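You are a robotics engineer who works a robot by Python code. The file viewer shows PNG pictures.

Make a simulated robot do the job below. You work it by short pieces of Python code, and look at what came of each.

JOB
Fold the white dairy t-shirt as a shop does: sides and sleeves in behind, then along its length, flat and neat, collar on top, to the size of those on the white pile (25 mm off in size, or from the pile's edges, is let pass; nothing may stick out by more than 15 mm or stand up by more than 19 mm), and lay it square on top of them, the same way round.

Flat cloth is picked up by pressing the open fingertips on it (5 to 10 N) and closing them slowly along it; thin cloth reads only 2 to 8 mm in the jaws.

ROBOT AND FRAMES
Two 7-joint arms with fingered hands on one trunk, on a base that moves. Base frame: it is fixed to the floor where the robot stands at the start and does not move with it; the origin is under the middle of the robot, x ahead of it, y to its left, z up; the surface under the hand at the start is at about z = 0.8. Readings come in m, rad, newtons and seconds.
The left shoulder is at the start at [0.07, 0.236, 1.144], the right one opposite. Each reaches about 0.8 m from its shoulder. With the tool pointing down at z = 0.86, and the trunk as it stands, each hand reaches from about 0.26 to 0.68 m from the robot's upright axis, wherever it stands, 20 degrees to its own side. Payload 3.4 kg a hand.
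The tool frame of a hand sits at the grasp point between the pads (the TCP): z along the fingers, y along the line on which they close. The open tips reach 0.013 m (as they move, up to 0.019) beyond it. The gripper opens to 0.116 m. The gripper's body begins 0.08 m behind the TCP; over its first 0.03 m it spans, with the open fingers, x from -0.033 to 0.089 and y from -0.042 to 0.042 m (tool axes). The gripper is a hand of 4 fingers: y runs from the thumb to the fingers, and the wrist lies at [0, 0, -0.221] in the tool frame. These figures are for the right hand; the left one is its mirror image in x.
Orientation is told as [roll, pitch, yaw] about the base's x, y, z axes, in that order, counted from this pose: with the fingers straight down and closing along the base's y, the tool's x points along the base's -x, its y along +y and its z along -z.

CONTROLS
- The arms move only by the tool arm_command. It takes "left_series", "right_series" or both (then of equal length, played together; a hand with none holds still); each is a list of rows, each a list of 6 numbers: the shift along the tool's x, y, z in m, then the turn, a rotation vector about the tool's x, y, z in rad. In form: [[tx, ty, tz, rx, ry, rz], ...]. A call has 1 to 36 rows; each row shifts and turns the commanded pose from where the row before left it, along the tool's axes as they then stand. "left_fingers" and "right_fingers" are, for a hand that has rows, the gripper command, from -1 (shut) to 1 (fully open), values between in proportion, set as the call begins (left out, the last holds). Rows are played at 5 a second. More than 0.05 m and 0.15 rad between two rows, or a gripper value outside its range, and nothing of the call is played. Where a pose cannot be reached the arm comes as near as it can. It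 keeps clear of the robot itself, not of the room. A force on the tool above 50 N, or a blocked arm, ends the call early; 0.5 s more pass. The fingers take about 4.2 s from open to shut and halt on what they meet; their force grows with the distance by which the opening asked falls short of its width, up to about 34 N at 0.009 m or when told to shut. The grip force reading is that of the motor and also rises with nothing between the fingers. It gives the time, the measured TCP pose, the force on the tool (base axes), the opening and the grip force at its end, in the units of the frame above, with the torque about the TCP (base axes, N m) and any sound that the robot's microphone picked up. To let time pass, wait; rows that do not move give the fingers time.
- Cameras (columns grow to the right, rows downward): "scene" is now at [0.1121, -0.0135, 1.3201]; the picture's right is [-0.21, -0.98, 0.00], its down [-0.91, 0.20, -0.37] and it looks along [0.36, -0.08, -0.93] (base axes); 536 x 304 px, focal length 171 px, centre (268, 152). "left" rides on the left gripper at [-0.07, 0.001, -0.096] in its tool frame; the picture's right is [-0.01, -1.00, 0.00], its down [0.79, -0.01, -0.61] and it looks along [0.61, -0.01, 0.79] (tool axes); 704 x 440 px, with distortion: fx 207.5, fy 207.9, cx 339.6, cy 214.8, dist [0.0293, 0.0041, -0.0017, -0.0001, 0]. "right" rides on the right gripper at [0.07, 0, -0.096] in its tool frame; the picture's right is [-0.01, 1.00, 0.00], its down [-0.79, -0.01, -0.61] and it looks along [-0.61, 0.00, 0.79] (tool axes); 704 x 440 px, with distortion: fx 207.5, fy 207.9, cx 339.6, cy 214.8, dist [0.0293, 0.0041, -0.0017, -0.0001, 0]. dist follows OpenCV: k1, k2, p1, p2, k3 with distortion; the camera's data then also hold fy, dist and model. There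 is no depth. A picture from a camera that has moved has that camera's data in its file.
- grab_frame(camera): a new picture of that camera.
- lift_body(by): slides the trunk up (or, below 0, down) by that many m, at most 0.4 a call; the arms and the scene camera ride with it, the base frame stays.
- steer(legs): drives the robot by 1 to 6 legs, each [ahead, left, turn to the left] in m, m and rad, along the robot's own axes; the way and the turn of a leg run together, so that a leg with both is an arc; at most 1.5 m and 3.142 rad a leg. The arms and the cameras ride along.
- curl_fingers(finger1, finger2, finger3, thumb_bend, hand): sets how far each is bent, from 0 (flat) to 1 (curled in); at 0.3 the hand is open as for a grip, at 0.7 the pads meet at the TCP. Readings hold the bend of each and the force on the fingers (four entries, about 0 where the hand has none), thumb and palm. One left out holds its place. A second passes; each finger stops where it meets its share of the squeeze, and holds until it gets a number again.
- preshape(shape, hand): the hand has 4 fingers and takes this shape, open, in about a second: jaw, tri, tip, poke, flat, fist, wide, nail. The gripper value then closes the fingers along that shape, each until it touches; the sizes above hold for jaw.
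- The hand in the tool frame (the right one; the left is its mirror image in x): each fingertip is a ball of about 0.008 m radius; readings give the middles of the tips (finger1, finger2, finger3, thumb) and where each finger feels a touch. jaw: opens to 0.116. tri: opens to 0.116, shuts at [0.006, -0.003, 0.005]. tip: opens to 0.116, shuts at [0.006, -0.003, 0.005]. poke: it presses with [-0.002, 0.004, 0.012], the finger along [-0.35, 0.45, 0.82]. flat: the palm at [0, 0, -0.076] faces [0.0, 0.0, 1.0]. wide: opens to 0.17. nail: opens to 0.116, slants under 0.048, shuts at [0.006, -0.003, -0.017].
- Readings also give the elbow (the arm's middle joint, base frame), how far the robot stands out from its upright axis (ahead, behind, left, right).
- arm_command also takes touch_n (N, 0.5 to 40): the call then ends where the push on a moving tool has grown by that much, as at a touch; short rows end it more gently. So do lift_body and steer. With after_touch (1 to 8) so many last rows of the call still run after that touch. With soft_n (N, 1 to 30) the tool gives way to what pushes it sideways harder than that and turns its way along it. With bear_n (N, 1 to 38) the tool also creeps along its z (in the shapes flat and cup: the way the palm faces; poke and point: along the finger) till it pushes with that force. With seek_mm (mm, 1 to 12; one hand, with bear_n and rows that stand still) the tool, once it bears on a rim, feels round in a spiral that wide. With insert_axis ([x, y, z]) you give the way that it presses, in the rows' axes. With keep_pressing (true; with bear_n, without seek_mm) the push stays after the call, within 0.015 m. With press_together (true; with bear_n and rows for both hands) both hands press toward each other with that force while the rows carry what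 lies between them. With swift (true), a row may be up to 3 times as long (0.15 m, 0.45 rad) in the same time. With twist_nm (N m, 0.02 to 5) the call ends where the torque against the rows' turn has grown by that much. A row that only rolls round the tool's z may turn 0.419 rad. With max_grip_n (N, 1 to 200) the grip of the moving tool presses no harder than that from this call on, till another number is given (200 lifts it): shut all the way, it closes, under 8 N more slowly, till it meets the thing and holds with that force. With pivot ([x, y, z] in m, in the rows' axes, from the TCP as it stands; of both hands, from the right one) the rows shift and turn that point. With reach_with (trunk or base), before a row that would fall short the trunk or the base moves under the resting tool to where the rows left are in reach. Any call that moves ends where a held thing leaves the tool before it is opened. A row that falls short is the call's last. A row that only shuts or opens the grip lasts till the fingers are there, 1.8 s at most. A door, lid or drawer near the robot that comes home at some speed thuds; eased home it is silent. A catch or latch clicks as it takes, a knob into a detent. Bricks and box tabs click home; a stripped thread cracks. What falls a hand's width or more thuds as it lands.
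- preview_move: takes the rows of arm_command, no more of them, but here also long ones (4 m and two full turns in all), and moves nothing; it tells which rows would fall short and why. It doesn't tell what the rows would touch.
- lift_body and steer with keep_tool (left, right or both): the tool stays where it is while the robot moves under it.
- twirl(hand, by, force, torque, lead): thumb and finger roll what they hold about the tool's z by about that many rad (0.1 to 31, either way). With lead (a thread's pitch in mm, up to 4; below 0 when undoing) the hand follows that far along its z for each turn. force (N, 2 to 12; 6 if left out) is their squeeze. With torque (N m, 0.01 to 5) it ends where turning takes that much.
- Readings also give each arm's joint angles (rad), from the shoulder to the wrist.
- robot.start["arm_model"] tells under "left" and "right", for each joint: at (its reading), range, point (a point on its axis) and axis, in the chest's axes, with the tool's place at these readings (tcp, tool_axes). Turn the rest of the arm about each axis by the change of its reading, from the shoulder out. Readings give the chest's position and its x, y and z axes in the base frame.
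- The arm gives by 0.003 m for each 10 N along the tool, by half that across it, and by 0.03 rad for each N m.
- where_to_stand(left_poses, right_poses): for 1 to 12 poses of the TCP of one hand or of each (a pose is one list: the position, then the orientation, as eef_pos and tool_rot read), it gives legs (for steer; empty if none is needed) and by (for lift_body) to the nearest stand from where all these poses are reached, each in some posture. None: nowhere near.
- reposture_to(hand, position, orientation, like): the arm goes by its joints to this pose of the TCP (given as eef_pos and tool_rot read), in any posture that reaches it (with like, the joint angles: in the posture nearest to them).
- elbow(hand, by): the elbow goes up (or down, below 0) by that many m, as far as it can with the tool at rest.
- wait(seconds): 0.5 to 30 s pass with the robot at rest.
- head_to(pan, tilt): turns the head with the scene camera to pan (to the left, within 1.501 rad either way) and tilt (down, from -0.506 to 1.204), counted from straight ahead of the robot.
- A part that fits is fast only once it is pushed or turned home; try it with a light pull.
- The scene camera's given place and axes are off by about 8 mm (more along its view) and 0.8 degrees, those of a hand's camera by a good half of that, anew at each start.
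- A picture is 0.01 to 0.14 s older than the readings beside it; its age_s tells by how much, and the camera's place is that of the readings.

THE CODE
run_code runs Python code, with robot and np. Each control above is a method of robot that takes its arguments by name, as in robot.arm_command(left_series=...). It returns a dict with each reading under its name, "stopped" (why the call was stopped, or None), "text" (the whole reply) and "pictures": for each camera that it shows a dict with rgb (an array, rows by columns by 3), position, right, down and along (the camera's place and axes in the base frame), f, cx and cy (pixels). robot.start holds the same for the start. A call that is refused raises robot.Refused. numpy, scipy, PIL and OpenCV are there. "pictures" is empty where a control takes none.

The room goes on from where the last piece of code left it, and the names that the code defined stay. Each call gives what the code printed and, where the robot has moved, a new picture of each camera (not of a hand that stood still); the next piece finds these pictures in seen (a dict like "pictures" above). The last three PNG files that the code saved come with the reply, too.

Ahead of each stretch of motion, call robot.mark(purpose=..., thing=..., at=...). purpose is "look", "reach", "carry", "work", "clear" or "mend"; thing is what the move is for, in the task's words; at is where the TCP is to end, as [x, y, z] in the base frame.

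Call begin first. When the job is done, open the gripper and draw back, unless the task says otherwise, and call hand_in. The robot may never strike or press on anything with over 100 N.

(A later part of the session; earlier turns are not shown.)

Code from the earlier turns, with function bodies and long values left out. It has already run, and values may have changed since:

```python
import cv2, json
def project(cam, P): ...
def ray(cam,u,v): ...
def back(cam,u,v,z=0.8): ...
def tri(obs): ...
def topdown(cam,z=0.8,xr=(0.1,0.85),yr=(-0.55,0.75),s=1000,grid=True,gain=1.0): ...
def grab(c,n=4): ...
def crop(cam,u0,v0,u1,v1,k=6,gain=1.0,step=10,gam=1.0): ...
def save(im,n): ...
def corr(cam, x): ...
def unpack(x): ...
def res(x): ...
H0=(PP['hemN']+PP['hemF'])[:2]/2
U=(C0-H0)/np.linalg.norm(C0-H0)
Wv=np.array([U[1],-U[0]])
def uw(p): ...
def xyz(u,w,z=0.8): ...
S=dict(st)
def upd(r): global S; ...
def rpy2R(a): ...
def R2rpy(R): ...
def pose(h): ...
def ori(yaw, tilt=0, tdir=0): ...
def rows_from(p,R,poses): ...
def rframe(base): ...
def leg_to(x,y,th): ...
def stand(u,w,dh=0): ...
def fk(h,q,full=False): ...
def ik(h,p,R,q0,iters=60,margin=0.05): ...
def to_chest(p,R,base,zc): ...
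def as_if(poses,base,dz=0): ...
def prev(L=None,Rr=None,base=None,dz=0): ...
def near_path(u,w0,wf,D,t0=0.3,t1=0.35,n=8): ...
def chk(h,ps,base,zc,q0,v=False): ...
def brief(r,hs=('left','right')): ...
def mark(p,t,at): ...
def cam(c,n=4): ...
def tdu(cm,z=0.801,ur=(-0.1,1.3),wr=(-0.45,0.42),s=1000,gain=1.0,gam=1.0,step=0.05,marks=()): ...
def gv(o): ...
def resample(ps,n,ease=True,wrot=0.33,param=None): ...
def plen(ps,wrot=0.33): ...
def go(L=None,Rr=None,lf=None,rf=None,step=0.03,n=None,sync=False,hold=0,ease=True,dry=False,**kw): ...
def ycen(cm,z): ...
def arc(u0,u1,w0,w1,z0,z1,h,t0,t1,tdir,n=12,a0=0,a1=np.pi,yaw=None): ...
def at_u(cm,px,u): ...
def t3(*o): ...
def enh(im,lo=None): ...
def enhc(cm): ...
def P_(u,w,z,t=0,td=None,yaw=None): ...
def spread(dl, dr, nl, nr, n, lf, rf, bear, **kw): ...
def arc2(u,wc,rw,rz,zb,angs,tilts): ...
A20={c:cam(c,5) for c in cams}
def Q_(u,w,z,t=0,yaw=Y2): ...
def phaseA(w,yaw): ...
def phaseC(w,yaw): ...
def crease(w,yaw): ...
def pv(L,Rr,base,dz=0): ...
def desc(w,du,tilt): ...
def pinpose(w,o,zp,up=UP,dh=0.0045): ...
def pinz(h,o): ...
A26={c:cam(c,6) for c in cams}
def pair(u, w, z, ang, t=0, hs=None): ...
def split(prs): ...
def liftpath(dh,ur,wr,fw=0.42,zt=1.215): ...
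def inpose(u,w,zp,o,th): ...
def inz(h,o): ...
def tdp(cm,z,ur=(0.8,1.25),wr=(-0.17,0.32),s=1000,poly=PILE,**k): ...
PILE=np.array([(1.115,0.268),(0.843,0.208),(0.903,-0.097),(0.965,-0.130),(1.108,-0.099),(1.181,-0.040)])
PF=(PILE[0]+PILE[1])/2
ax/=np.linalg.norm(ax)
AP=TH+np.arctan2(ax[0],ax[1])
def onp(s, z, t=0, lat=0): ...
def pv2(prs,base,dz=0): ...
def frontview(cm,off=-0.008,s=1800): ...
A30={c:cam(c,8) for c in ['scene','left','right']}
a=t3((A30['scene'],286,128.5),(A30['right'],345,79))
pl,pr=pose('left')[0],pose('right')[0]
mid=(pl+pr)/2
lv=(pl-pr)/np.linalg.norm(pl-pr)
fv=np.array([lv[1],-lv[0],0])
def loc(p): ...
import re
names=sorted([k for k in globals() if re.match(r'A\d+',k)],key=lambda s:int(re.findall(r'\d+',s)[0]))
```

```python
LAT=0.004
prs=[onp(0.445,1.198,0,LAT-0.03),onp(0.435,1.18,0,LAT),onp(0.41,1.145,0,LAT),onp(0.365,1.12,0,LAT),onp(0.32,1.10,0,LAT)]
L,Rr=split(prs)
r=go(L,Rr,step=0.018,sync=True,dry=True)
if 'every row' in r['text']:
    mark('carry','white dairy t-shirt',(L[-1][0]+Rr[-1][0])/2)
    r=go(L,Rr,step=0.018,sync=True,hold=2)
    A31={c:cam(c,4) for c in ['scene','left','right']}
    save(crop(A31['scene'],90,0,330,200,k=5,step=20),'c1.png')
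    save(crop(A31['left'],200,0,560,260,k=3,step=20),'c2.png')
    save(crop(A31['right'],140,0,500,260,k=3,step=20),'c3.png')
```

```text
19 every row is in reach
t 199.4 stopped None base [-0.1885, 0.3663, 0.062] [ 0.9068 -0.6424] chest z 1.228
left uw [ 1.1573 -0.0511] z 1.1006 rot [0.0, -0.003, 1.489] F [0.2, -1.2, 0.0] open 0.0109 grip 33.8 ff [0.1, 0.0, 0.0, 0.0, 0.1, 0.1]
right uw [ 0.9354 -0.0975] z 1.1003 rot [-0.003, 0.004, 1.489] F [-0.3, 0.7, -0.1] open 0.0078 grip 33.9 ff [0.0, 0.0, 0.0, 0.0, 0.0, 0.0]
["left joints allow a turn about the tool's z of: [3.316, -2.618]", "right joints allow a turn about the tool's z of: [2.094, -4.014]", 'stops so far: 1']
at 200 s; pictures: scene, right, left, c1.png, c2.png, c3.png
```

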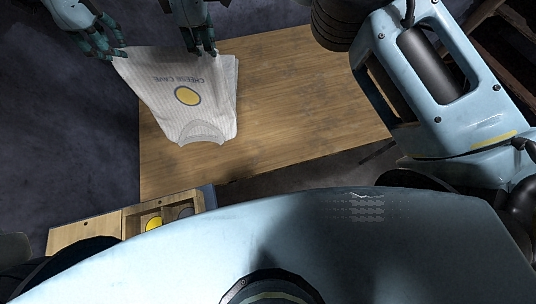

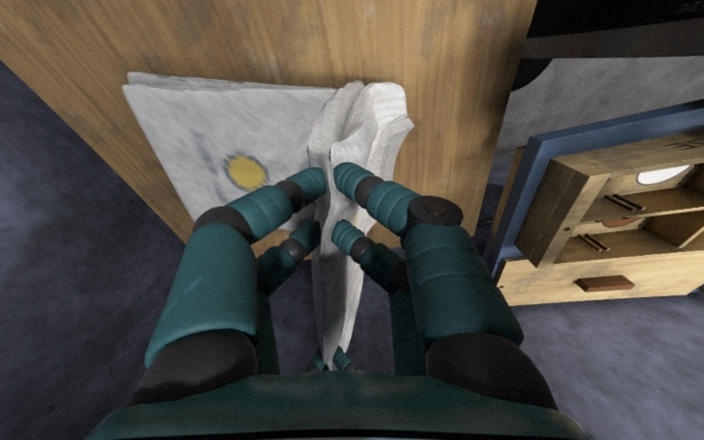

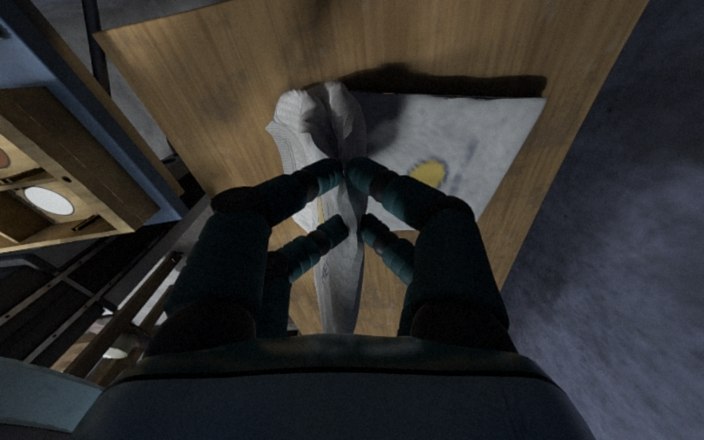

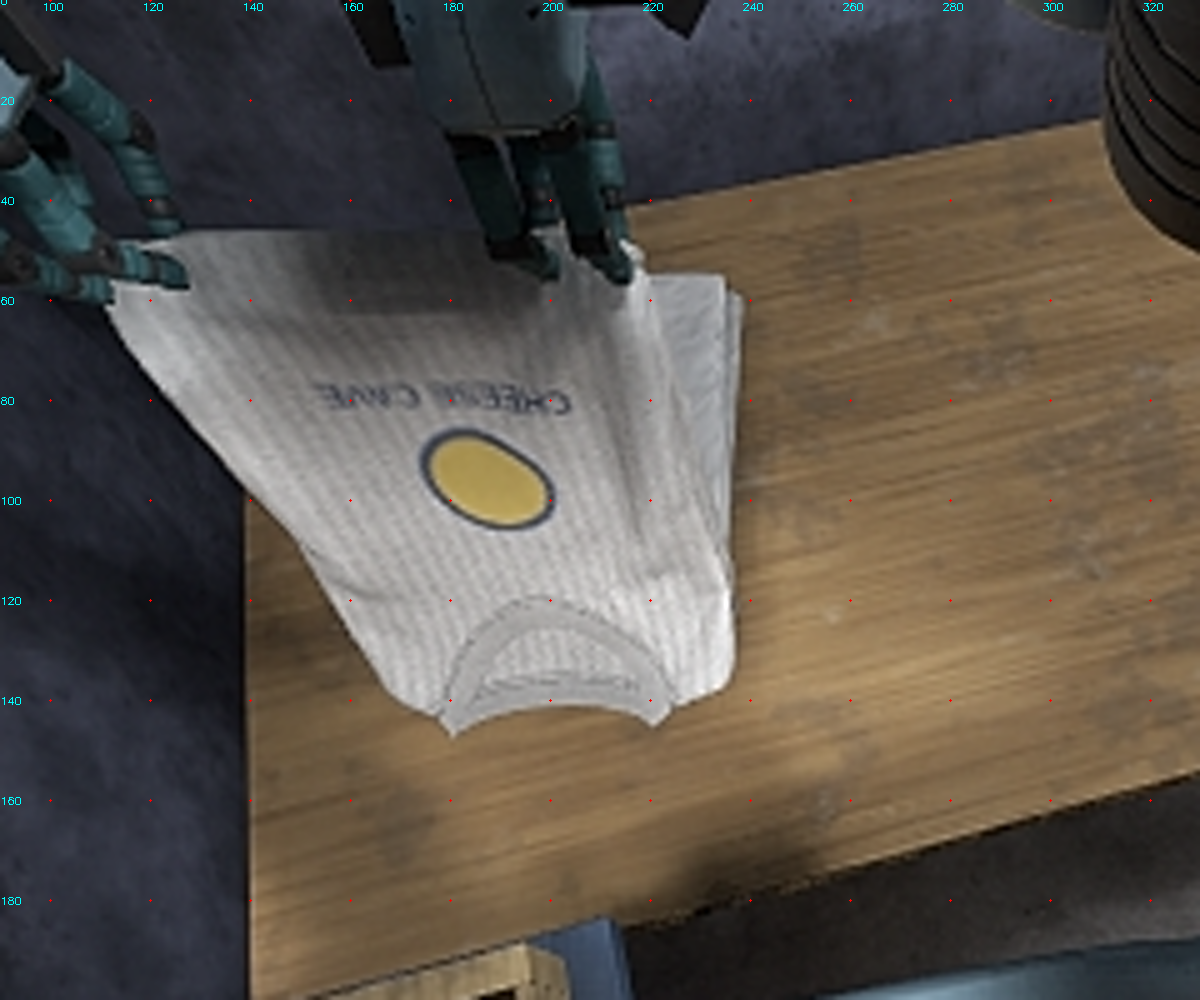

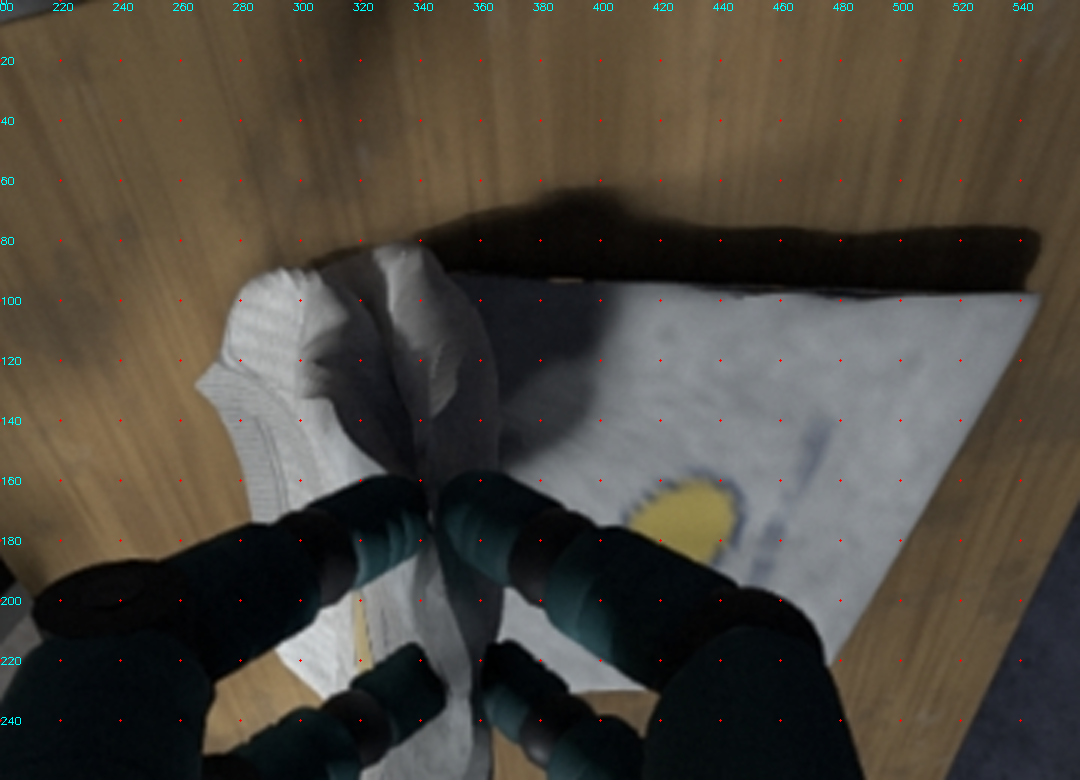

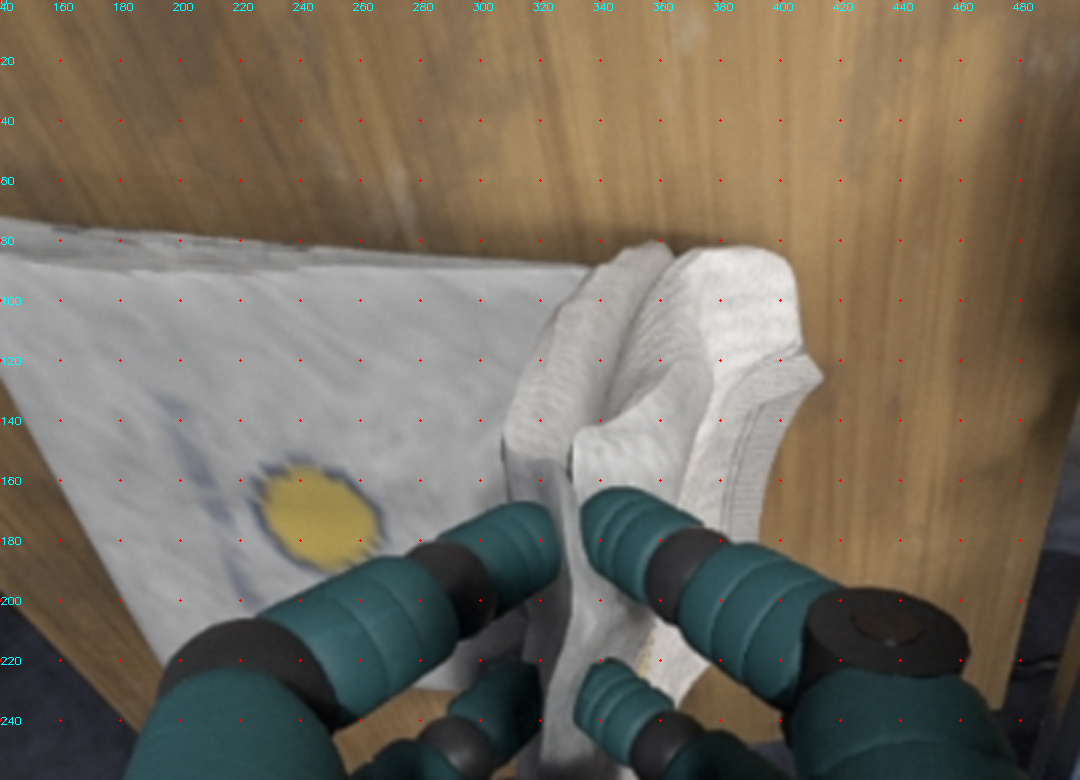

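```python
lx=np.array([ax[1],-ax[0]])
def sl(p):
    q=np.array(uw(p))-PF; return np.round([-q@ax,q@lx,p[2]],4)
def ts(*o): p,e=tri(o); return sl(p),np.round(e,4)
print('pile',[sl(xyz(u,w,0.829)) for u,w in PILE])
A=A31
print('Lcollar',ts((A['scene'],180.7,147.3),(A['left'],265,128)))
print('Rcollar',ts((A['scene'],221,145),(A['right'],414,126)))
print('Lsh',ts((A['scene'],168,139),(A['left'],281,94)))
print('Rsh',ts((A['scene'],236,137),(A['right'],401,85)))
print('pile far L', sl(back(A['left'],546.5,98,0.829)), sl(back(A['left'],400,94,0.829)),'far R',sl(back(A['right'],122.5,85,0.829)),sl(back(A['right'],330,88.5,0.829)))
print('hem L',sl(back(A['left'],333,82,0.835)),'hem R',sl(back(A['right'],358,81,0.835)))
print(uw(S['left_elbow']),S['left_elbow'],uw(S['right_elbow']),S['right_elbow'])
```

```text
pile [array([-0.002 ,  0.1393,  0.829 ]), array([ 0.002 , -0.1393,  0.829 ]), array([ 0.3128, -0.1419,  0.829 ]), array([ 0.3576, -0.0878,  0.829 ]), array([0.3561, 0.0585, 0.829 ]), array([0.313 , 0.1419, 0.829 ])]
Lcollar (array([0.4501, 0.0786, 0.8007]), array([0., 0.]))
Rcollar (array([ 0.4506, -0.0767,  0.799 ]), array([0.0002, 0.0002]))
Lsh (array([0.4117, 0.1317, 0.8027]), array([0.0003, 0.0003]))
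Rsh (array([ 0.4175, -0.1364,  0.7947]), array([0.0013, 0.0013]))
pile far L [0.0009 0.1281 0.829 ] [0.2237 0.1367 0.829 ] far R [ 0.0022 -0.1379  0.829 ] [ 0.3037 -0.1379  0.829 ]
hem L [0.326  0.1521 0.835 ] hem R [ 0.3447 -0.1473  0.835 ]
[ 1.2843 -0.3289] [0.077, 0.779, 1.282] [ 0.7324 -0.3297] [0.143, 0.231, 1.303]
at 200 s; pictures: none, as the robot has not moved
```

```python
tb=stand(0.893,-0.367,np.radians(-0.7))
leg=leg_to(*tb); print(leg)
for f_ in (0.35,0.7,1.0):
    b=np.array(S['robot x, y, heading'])*(1-f_)+np.array(tb)*f_
    print(f_,pv([pose('left')],[pose('right')],tuple(b)))
mark('carry','white dairy t-shirt',(pose('left')[0]+pose('right')[0])/2)
r=robot.steer(legs=[leg],keep_tool='both'); brief(r); print(r['text'].split('\n')[-3:])
print(uw(S['left_elbow']),S['left_elbow'],uw(S['right_elbow']),S['right_elbow'])
print(sl(pose('left')[0]),sl(pose('right')[0]))
```

```text
[0.2757245765439868, -0.003926533417406269, 0.046954895985447886]
0.35 OK
0.7 OK
1.0 OK
t 206.1 stopped None base [0.0894, 0.3863, 0.097] [ 0.893  -0.3641] chest z 1.2298
left uw [ 1.1539 -0.0479] z 1.1012 rot [0.003, 0.002, 1.484] F [0.3, -1.2, 0.0] open 0.0109 grip 33.5 ff [0.0, 0.1, 0.0, 0.0, 0.0, 0.0]
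right uw [ 0.9314 -0.0969] z 1.1002 rot [0.003, 0.0, 1.484] F [0.2, 0.9, -0.5] open 0.0078 grip 33.6 ff [0.0, 0.0, 0.1, 0.0, 0.0, 0.0]
['chest axes: [[0.9953, 0.097, -0.0018], [-0.097, 0.9953, -0.0014], [0.0016, 0.0015, 1.0]]', 'head pan, tilt: [-0.213, 1.194]', 'stops so far: 1']
[ 1.3942 -0.2219] [0.17, 0.901, 1.255] [ 0.6329 -0.0748] [0.408, 0.163, 1.385]
[0.3153 0.1138 1.1012] [ 0.3185 -0.114   1.1002]
at 206 s; pictures: scene, right, left
```

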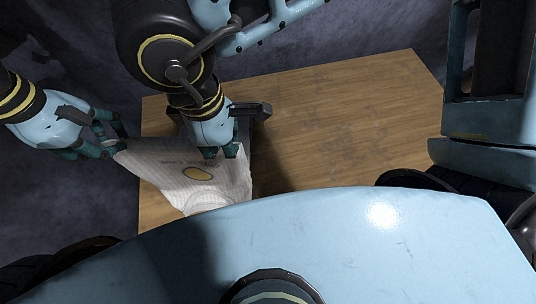

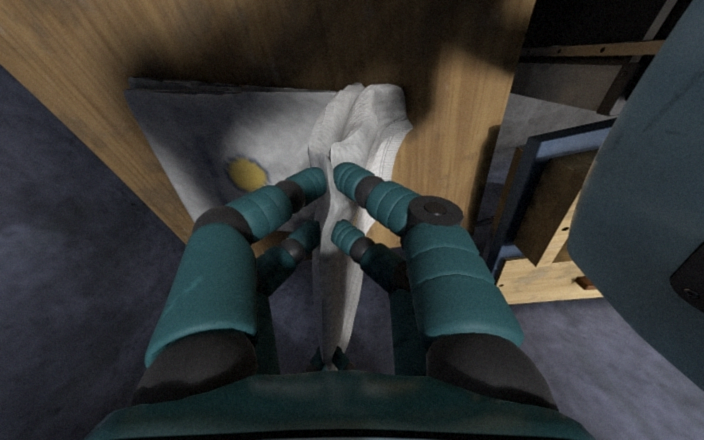

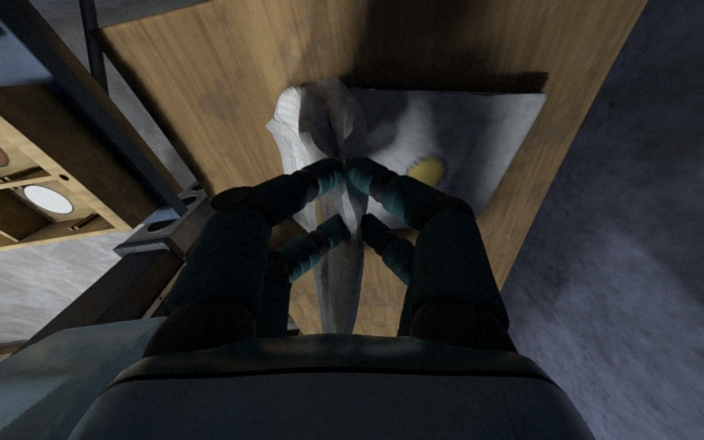

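```python
A32={c:cam(c,6) for c in ['scene','left','right']}
save(crop(A32['left'],250,60,570,200,k=4,step=10,gam=0.7),'c2.png')
save(crop(A32['right'],110,60,430,200,k=4,step=10,gam=0.7),'c3.png')
def tds(cm,z,sr=(-0.06,0.48),lr=(-0.2,0.2),k=2000,gam=1.0,gain=1.0,poly=True):
    ss=np.arange(sr[0],sr[1],1/k); ls=np.arange(lr[1],lr[0],-1/k); LL,SS=np.meshgrid(ls,ss)
    UU=PF[0]-SS*ax[0]+LL*lx[0]; WW=PF[1]-SS*ax[1]+LL*lx[1]
    P=np.stack([H0[0]+UU*U[0]+WW*Wv[0],H0[1]+UU*U[1]+WW*Wv[1],np.full_like(UU,z)],-1)
    uv=np.nan_to_num(project(cm,P),nan=-10).astype(np.float32)
    out=cv2.remap(cm['rgb'],uv[...,0]-0.5,uv[...,1]-0.5,cv2.INTER_CUBIC)
    out=np.clip(255*(out.astype(float)*gain/255)**gam,0,255).astype(np.uint8).copy()
    for s_ in np.arange(np.ceil(sr[0]/0.05)*0.05,sr[1],0.05):
        cv2.putText(out,'%.2f'%s_,(2,int((s_-sr[0])*k)+4),cv2.FONT_HERSHEY_SIMPLEX,0.4,(0,255,255),1)
        for l_ in np.arange(np.ceil(lr[0]/0.05)*0.05,lr[1],0.05):
            cv2.drawMarker(out,(int(round((lr[1]-l_)*k)),int(round((s_-sr[0])*k))),(255,0,0),cv2.MARKER_CROSS,5,1)
    for l_ in np.arange(np.ceil(lr[0]/0.05)*0.05,lr[1],0.05):
        cv2.putText(out,'%.2f'%l_,(int((lr[1]-l_)*k)-15,12),cv2.FONT_HERSHEY_SIMPLEX,0.38,(0,255,255),1)
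    if poly:
        pts=np.array([((lr[1]-q[1])*k,(q[0]-sr[0])*k) for q in [sl(xyz(u,w,z)) for u,w in PILE]]).round().astype(np.int32)
        cv2.polylines(out,[pts],True,(0,255,0),1)
    return out
save(np.hstack([tds(A32['left'],0.829,k=1700,gam=0.7),tds(A32['right'],0.829,k=1700,gam=0.7)]),'c1.png')
```

```text
at 207 s; pictures: c2.png, c3.png, c1.png
```

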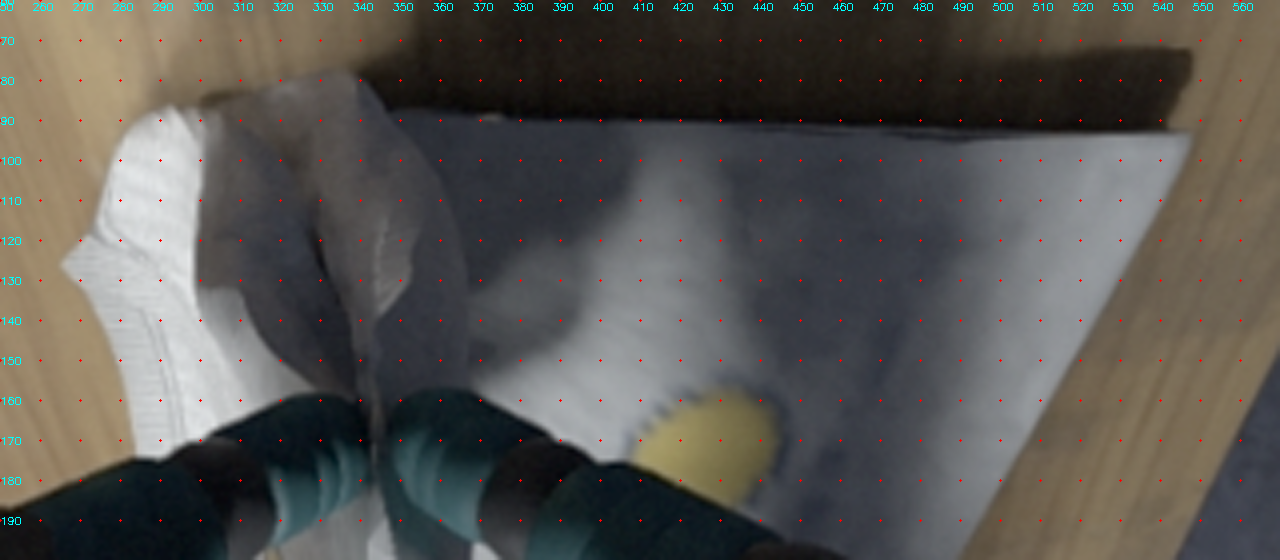

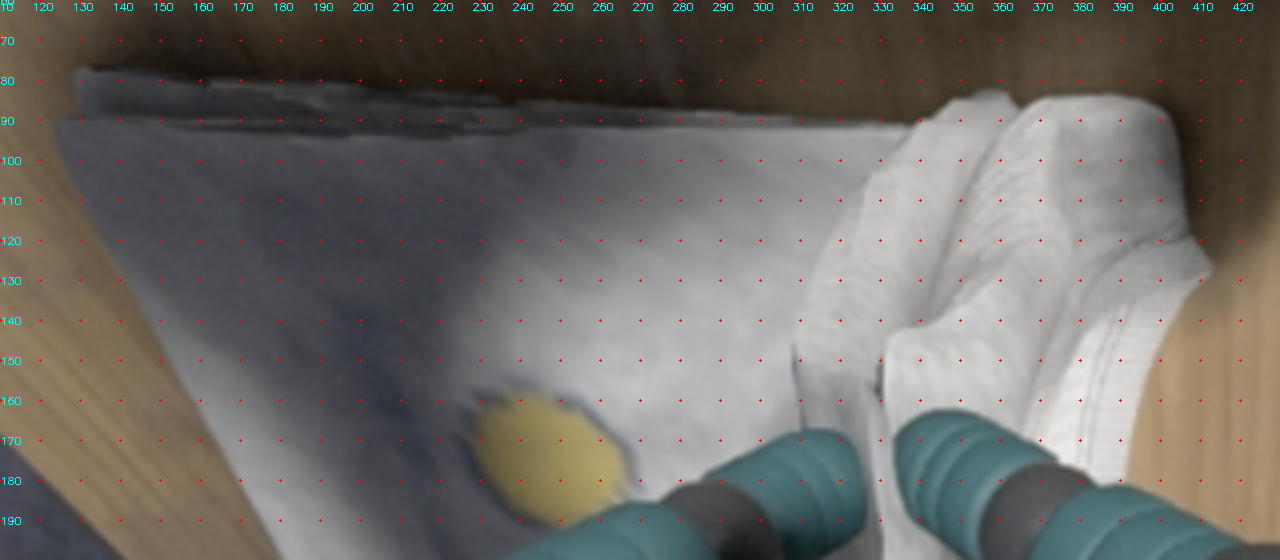

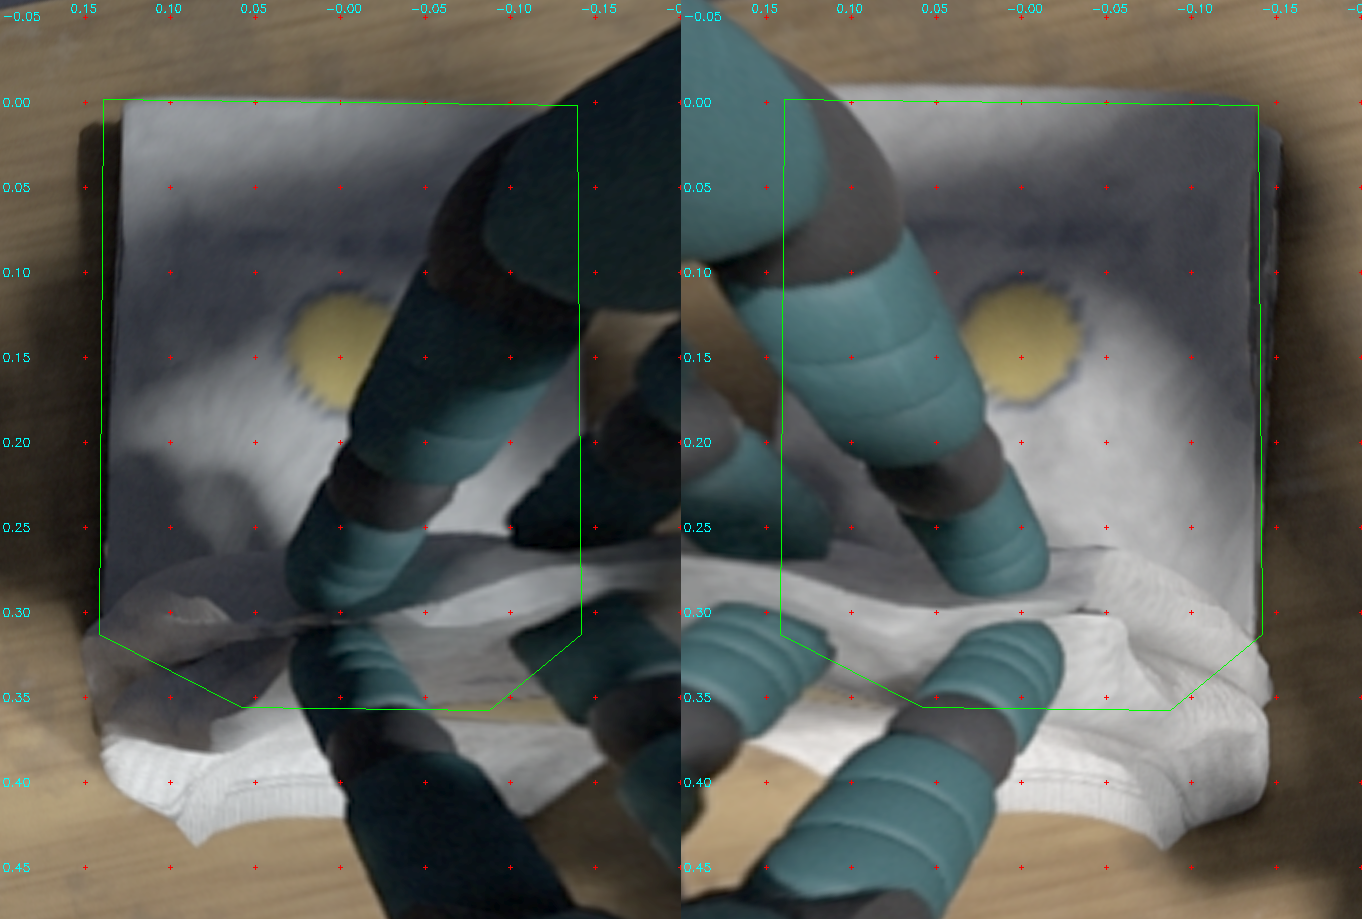

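```python
prs=[onp(0.26,1.092),onp(0.205,1.07),onp(0.14,1.02)]
L,Rr=split(prs)
r=go(L,Rr,step=0.014,sync=True,dry=True)
if 'every row' in r['text']:
    mark('carry','white dairy t-shirt',(L[-1][0]+Rr[-1][0])/2)
    r=go(L,Rr,step=0.014,sync=True,hold=2)
    A33={c:cam(c,4) for c in ['scene','left','right']}
    save(crop(A33['scene'],110,70,310,220,k=6,step=10),'c1.png')
    save(crop(A33['left'],120,30,520,260,k=3,step=20,gam=0.7),'c2.png')
    save(crop(A33['right'],170,30,570,260,k=3,step=20,gam=0.7),'c3.png')
```

```text
15 every row is in reach
t 210.7 stopped None base [0.0893, 0.3863, 0.097] [ 0.893  -0.3642] chest z 1.2293
left uw [1.1184 0.1243] z 1.0197 rot [0.0, 0.002, 1.485] F [0.1, -1.2, -0.1] open 0.0109 grip 34.0 ff [0.1, 0.0, 0.0, 0.1, 0.0, 0.0]
right uw [0.8957 0.0786] z 1.0196 rot [-0.002, 0.003, 1.487] F [-0.4, 0.5, 0.0] open 0.0078 grip 34.1 ff [0.0, 0.0, 0.0, 0.1, 0.0, 0.0]
["left joints allow a turn about the tool's z of: [3.665, -2.269]", "right joints allow a turn about the tool's z of: [1.92, -4.363]", 'stops so far: 1']
at 212 s; pictures: scene, right, left, c1.png, c2.png, c3.png
```

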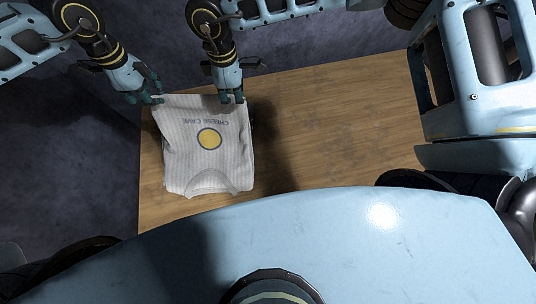

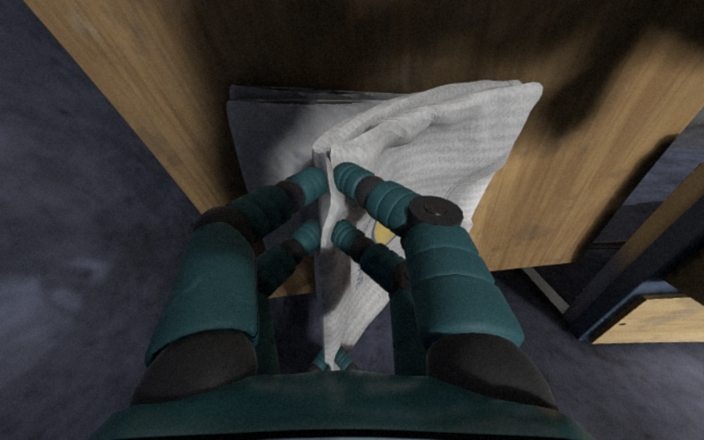

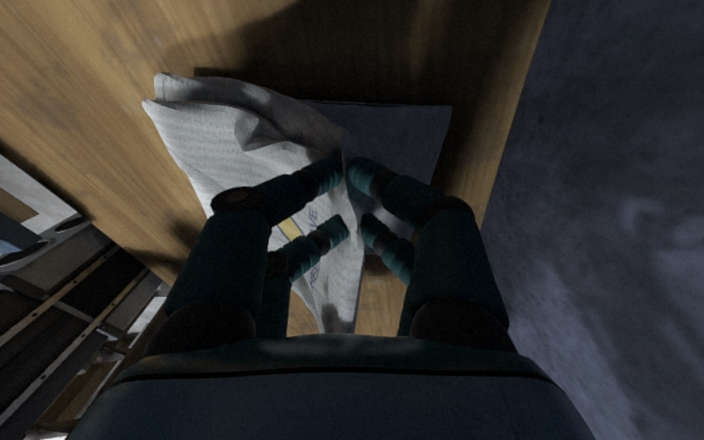

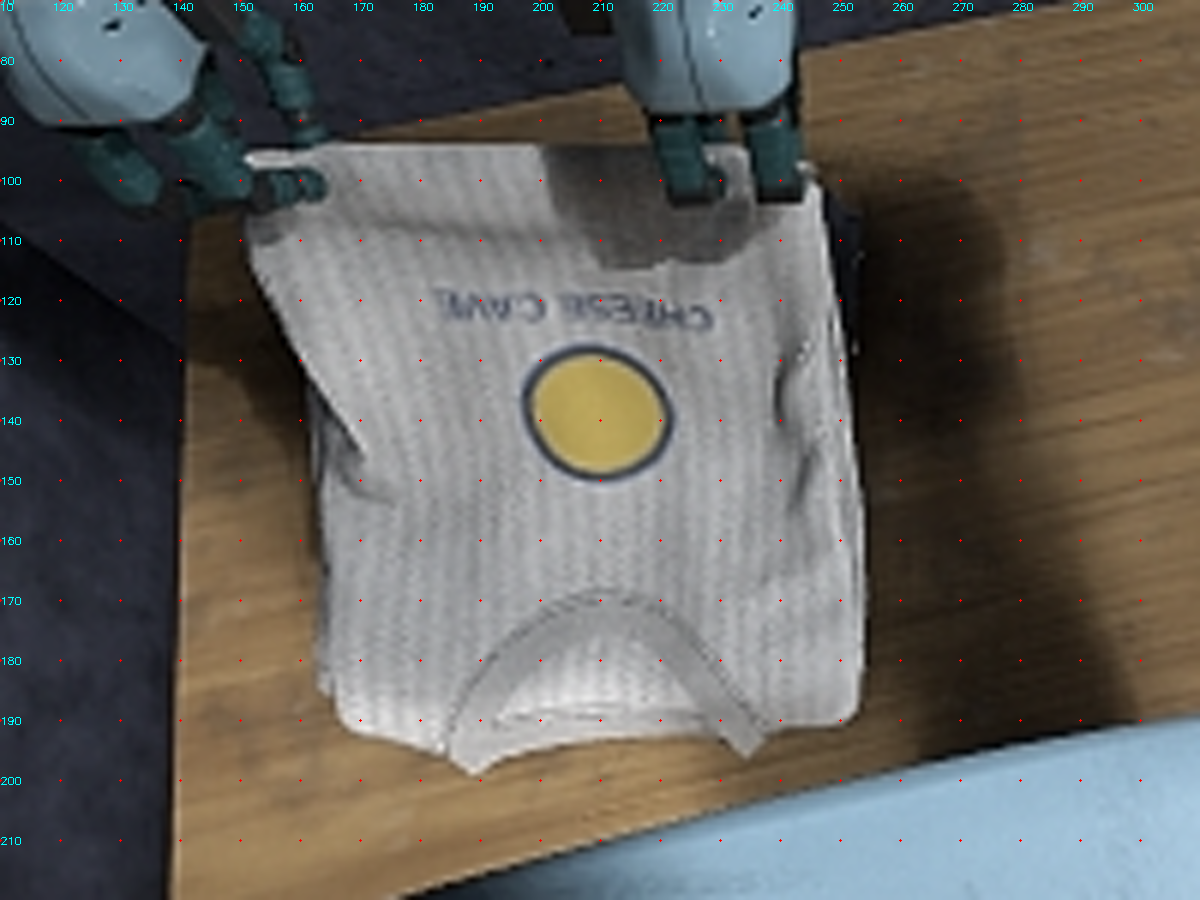

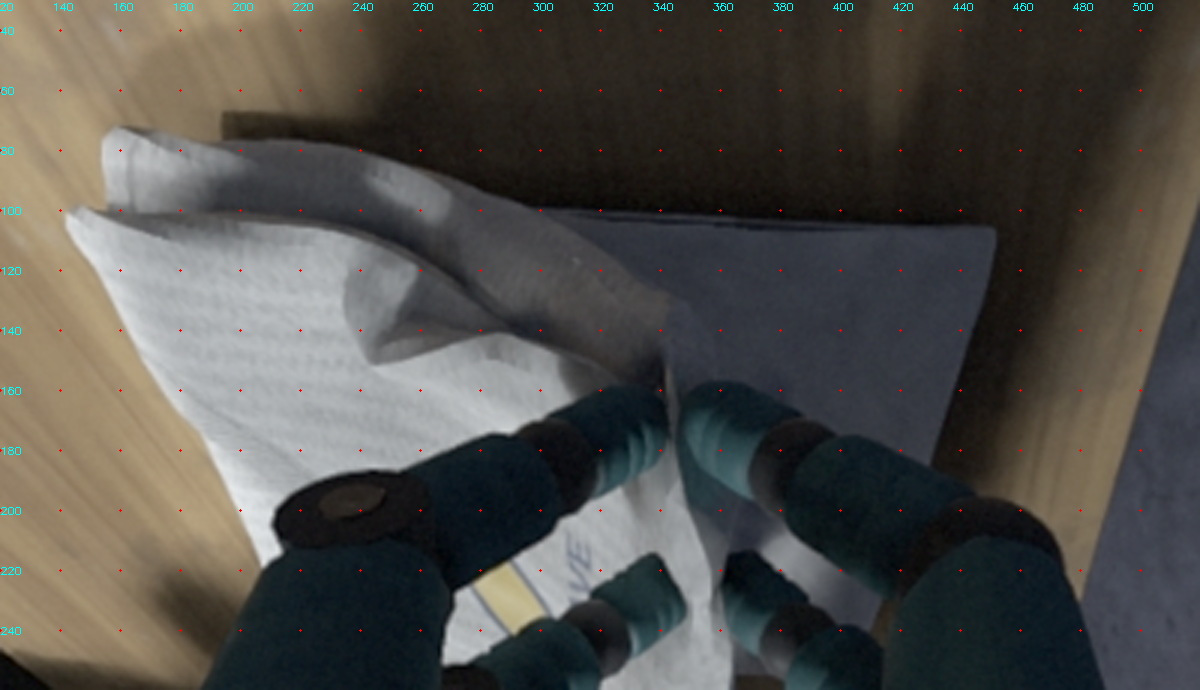

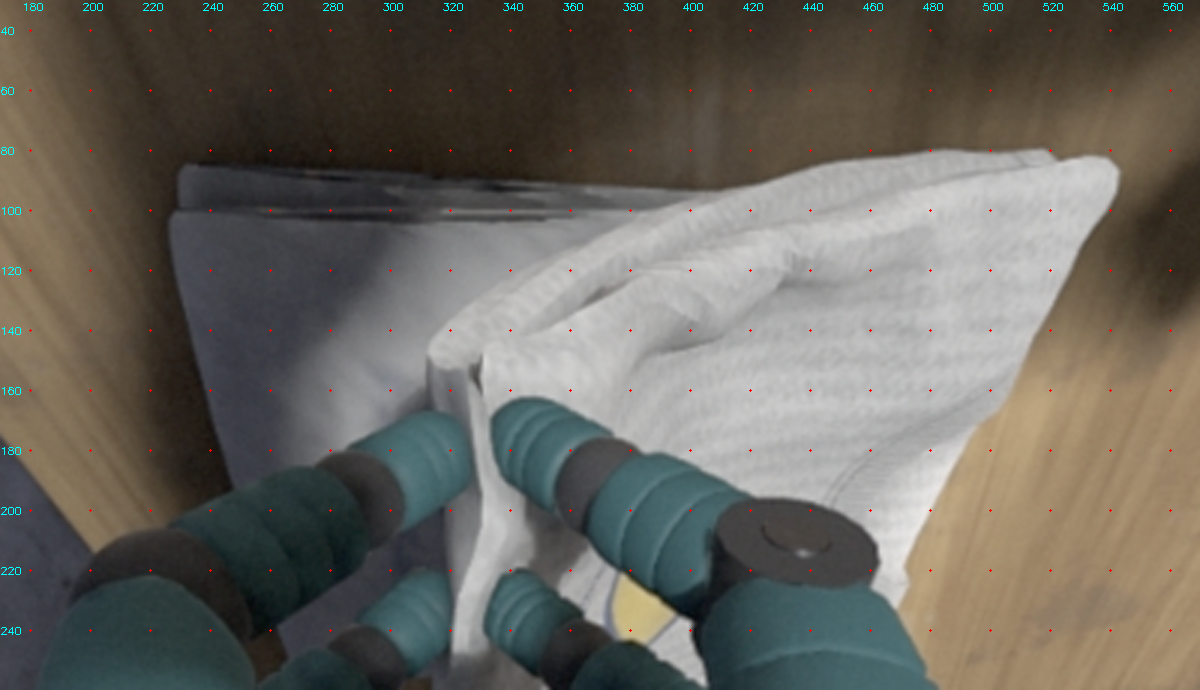

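```python
A=A33
print('Lsh',ts((A['scene'],168,191),(A['left'],143,102)))
print('Lhem',ts((A['scene'],163,184),(A['left'],156,74)))
print('Rsh',ts((A['scene'],252,189),(A['right'],541,85)))
print('Rcollar',ts((A['scene'],234.5,196),(A['right'],472.5,222)))
for z in (0.81,0.83,0.84): print(z,sl(back(A['scene'],188.7,199,z)),sl(back(A['scene'],234.5,196,z)), sl(back(A['right'],519,80,z)))
print('pile far L', sl(back(A['left'],451.5,106,0.829)),'far R',sl(back(A['right'],227,100,0.829)))
save(np.hstack([tds(A[c],0.835,k=1150,gam=0.7) for c in ('left','scene','right')]),'c1.png')
```

```text
Lsh (array([0.3623, 0.132 , 0.8399]), array([0.0004, 0.0004]))
Lhem (array([0.3374, 0.1576, 0.8334]), array([0.0012, 0.0012]))
Rsh (array([ 0.3639, -0.1464,  0.8313]), array([0.0005, 0.0005]))
Rcollar (array([ 0.3549, -0.0435,  0.8731]), array([0.0611, 0.0611]))
0.81 [0.3868 0.0729 0.81  ] [ 0.3822 -0.0836  0.81  ] [ 0.3525 -0.1505  0.81  ]
0.83 [0.3892 0.0641 0.83  ] [ 0.3848 -0.0873  0.83  ] [ 0.3384 -0.1525  0.83  ]
0.84 [0.3904 0.0597 0.84  ] [ 0.386  -0.0891  0.84  ] [ 0.3313 -0.1535  0.84  ]
pile far L [-0.0006  0.1293  0.829 ] far R [ 0.0031 -0.1376  0.829 ]
at 212 s; pictures: c1.png
```

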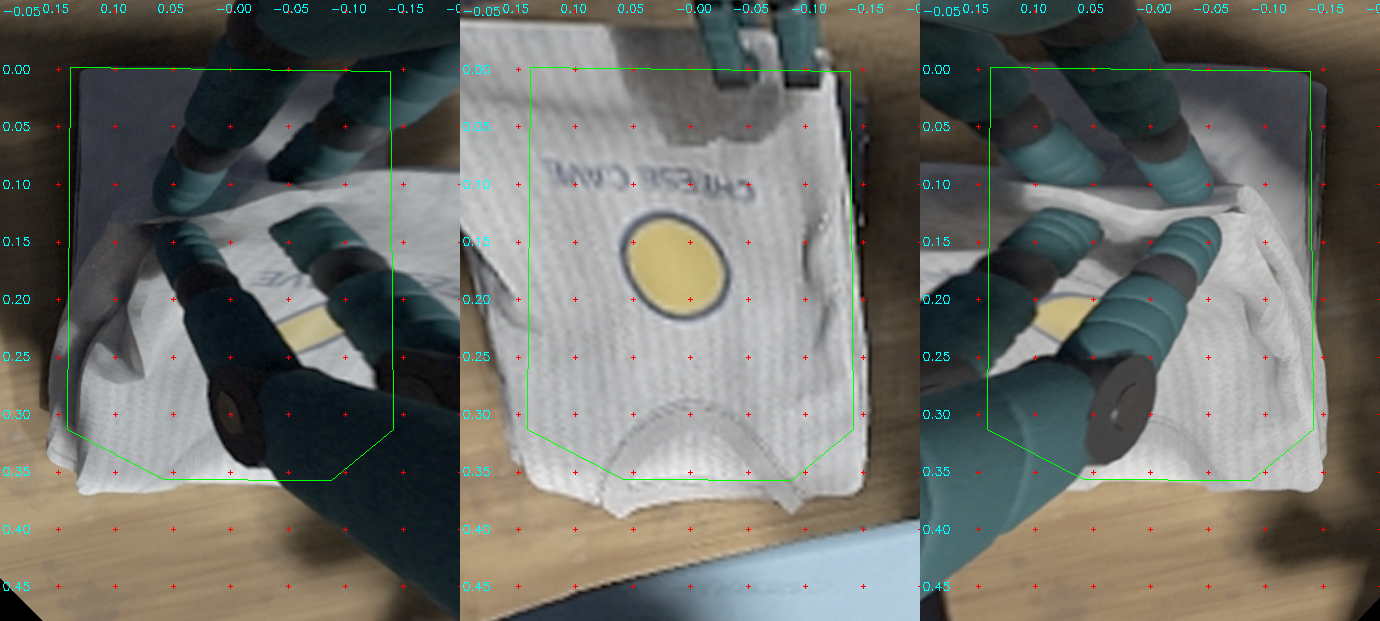

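```python
def onq(s,z,lat=0,da=0,t=0):
    c=PF-s*ax+lat*lx; return pair(c[0],c[1],z,AP+da,t,hs=0.1135)
DA=np.radians(-1.0)
prs=[onq(0.085,0.965,0.002,DA*0.6),onq(0.04,0.905,0.003,DA)]
L,Rr=split(prs)
r=go(L,Rr,step=0.014,sync=True,dry=True)
if 'every row' in r['text']:
    mark('carry','white dairy t-shirt',(L[-1][0]+Rr[-1][0])/2)
    r=go(L,Rr,step=0.014,sync=True,hold=2)
    A34={c:cam(c,4) for c in ['scene','left','right']}
    save(crop(A34['scene'],120,70,300,220,k=7,step=10),'c1.png')
    save(crop(A34['left'],0,20,460,280,k=3,step=20,gam=0.7),'c2.png')
    save(crop(A34['right'],240,20,700,280,k=3,step=20,gam=0.7),'c3.png')
```

```text
11 every row is in reach
t 214.7 stopped None base [0.0893, 0.3863, 0.097] [ 0.893  -0.3642] chest z 1.2293
left uw [1.1014 0.2239] z 0.905 rot [-0.004, -0.003, 1.477] F [-0.5, -0.9, 0.3] open 0.0109 grip 33.9 ff [0.0, 0.1, 0.0, 0.1, 0.0, 0.1]
right uw [0.8806 0.1753] z 0.9048 rot [0.0, -0.002, 1.473] F [-0.3, 0.3, 0.0] open 0.0078 grip 34.1 ff [0.0, 0.0, 0.1, 0.0, 0.0, 0.0]
["left joints allow a turn about the tool's z of: [3.316, -2.618]", "right joints allow a turn about the tool's z of: [1.92, -4.014]", 'stops so far: 1']
at 215 s; pictures: scene, right, left, c1.png, c2.png, c3.png
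```

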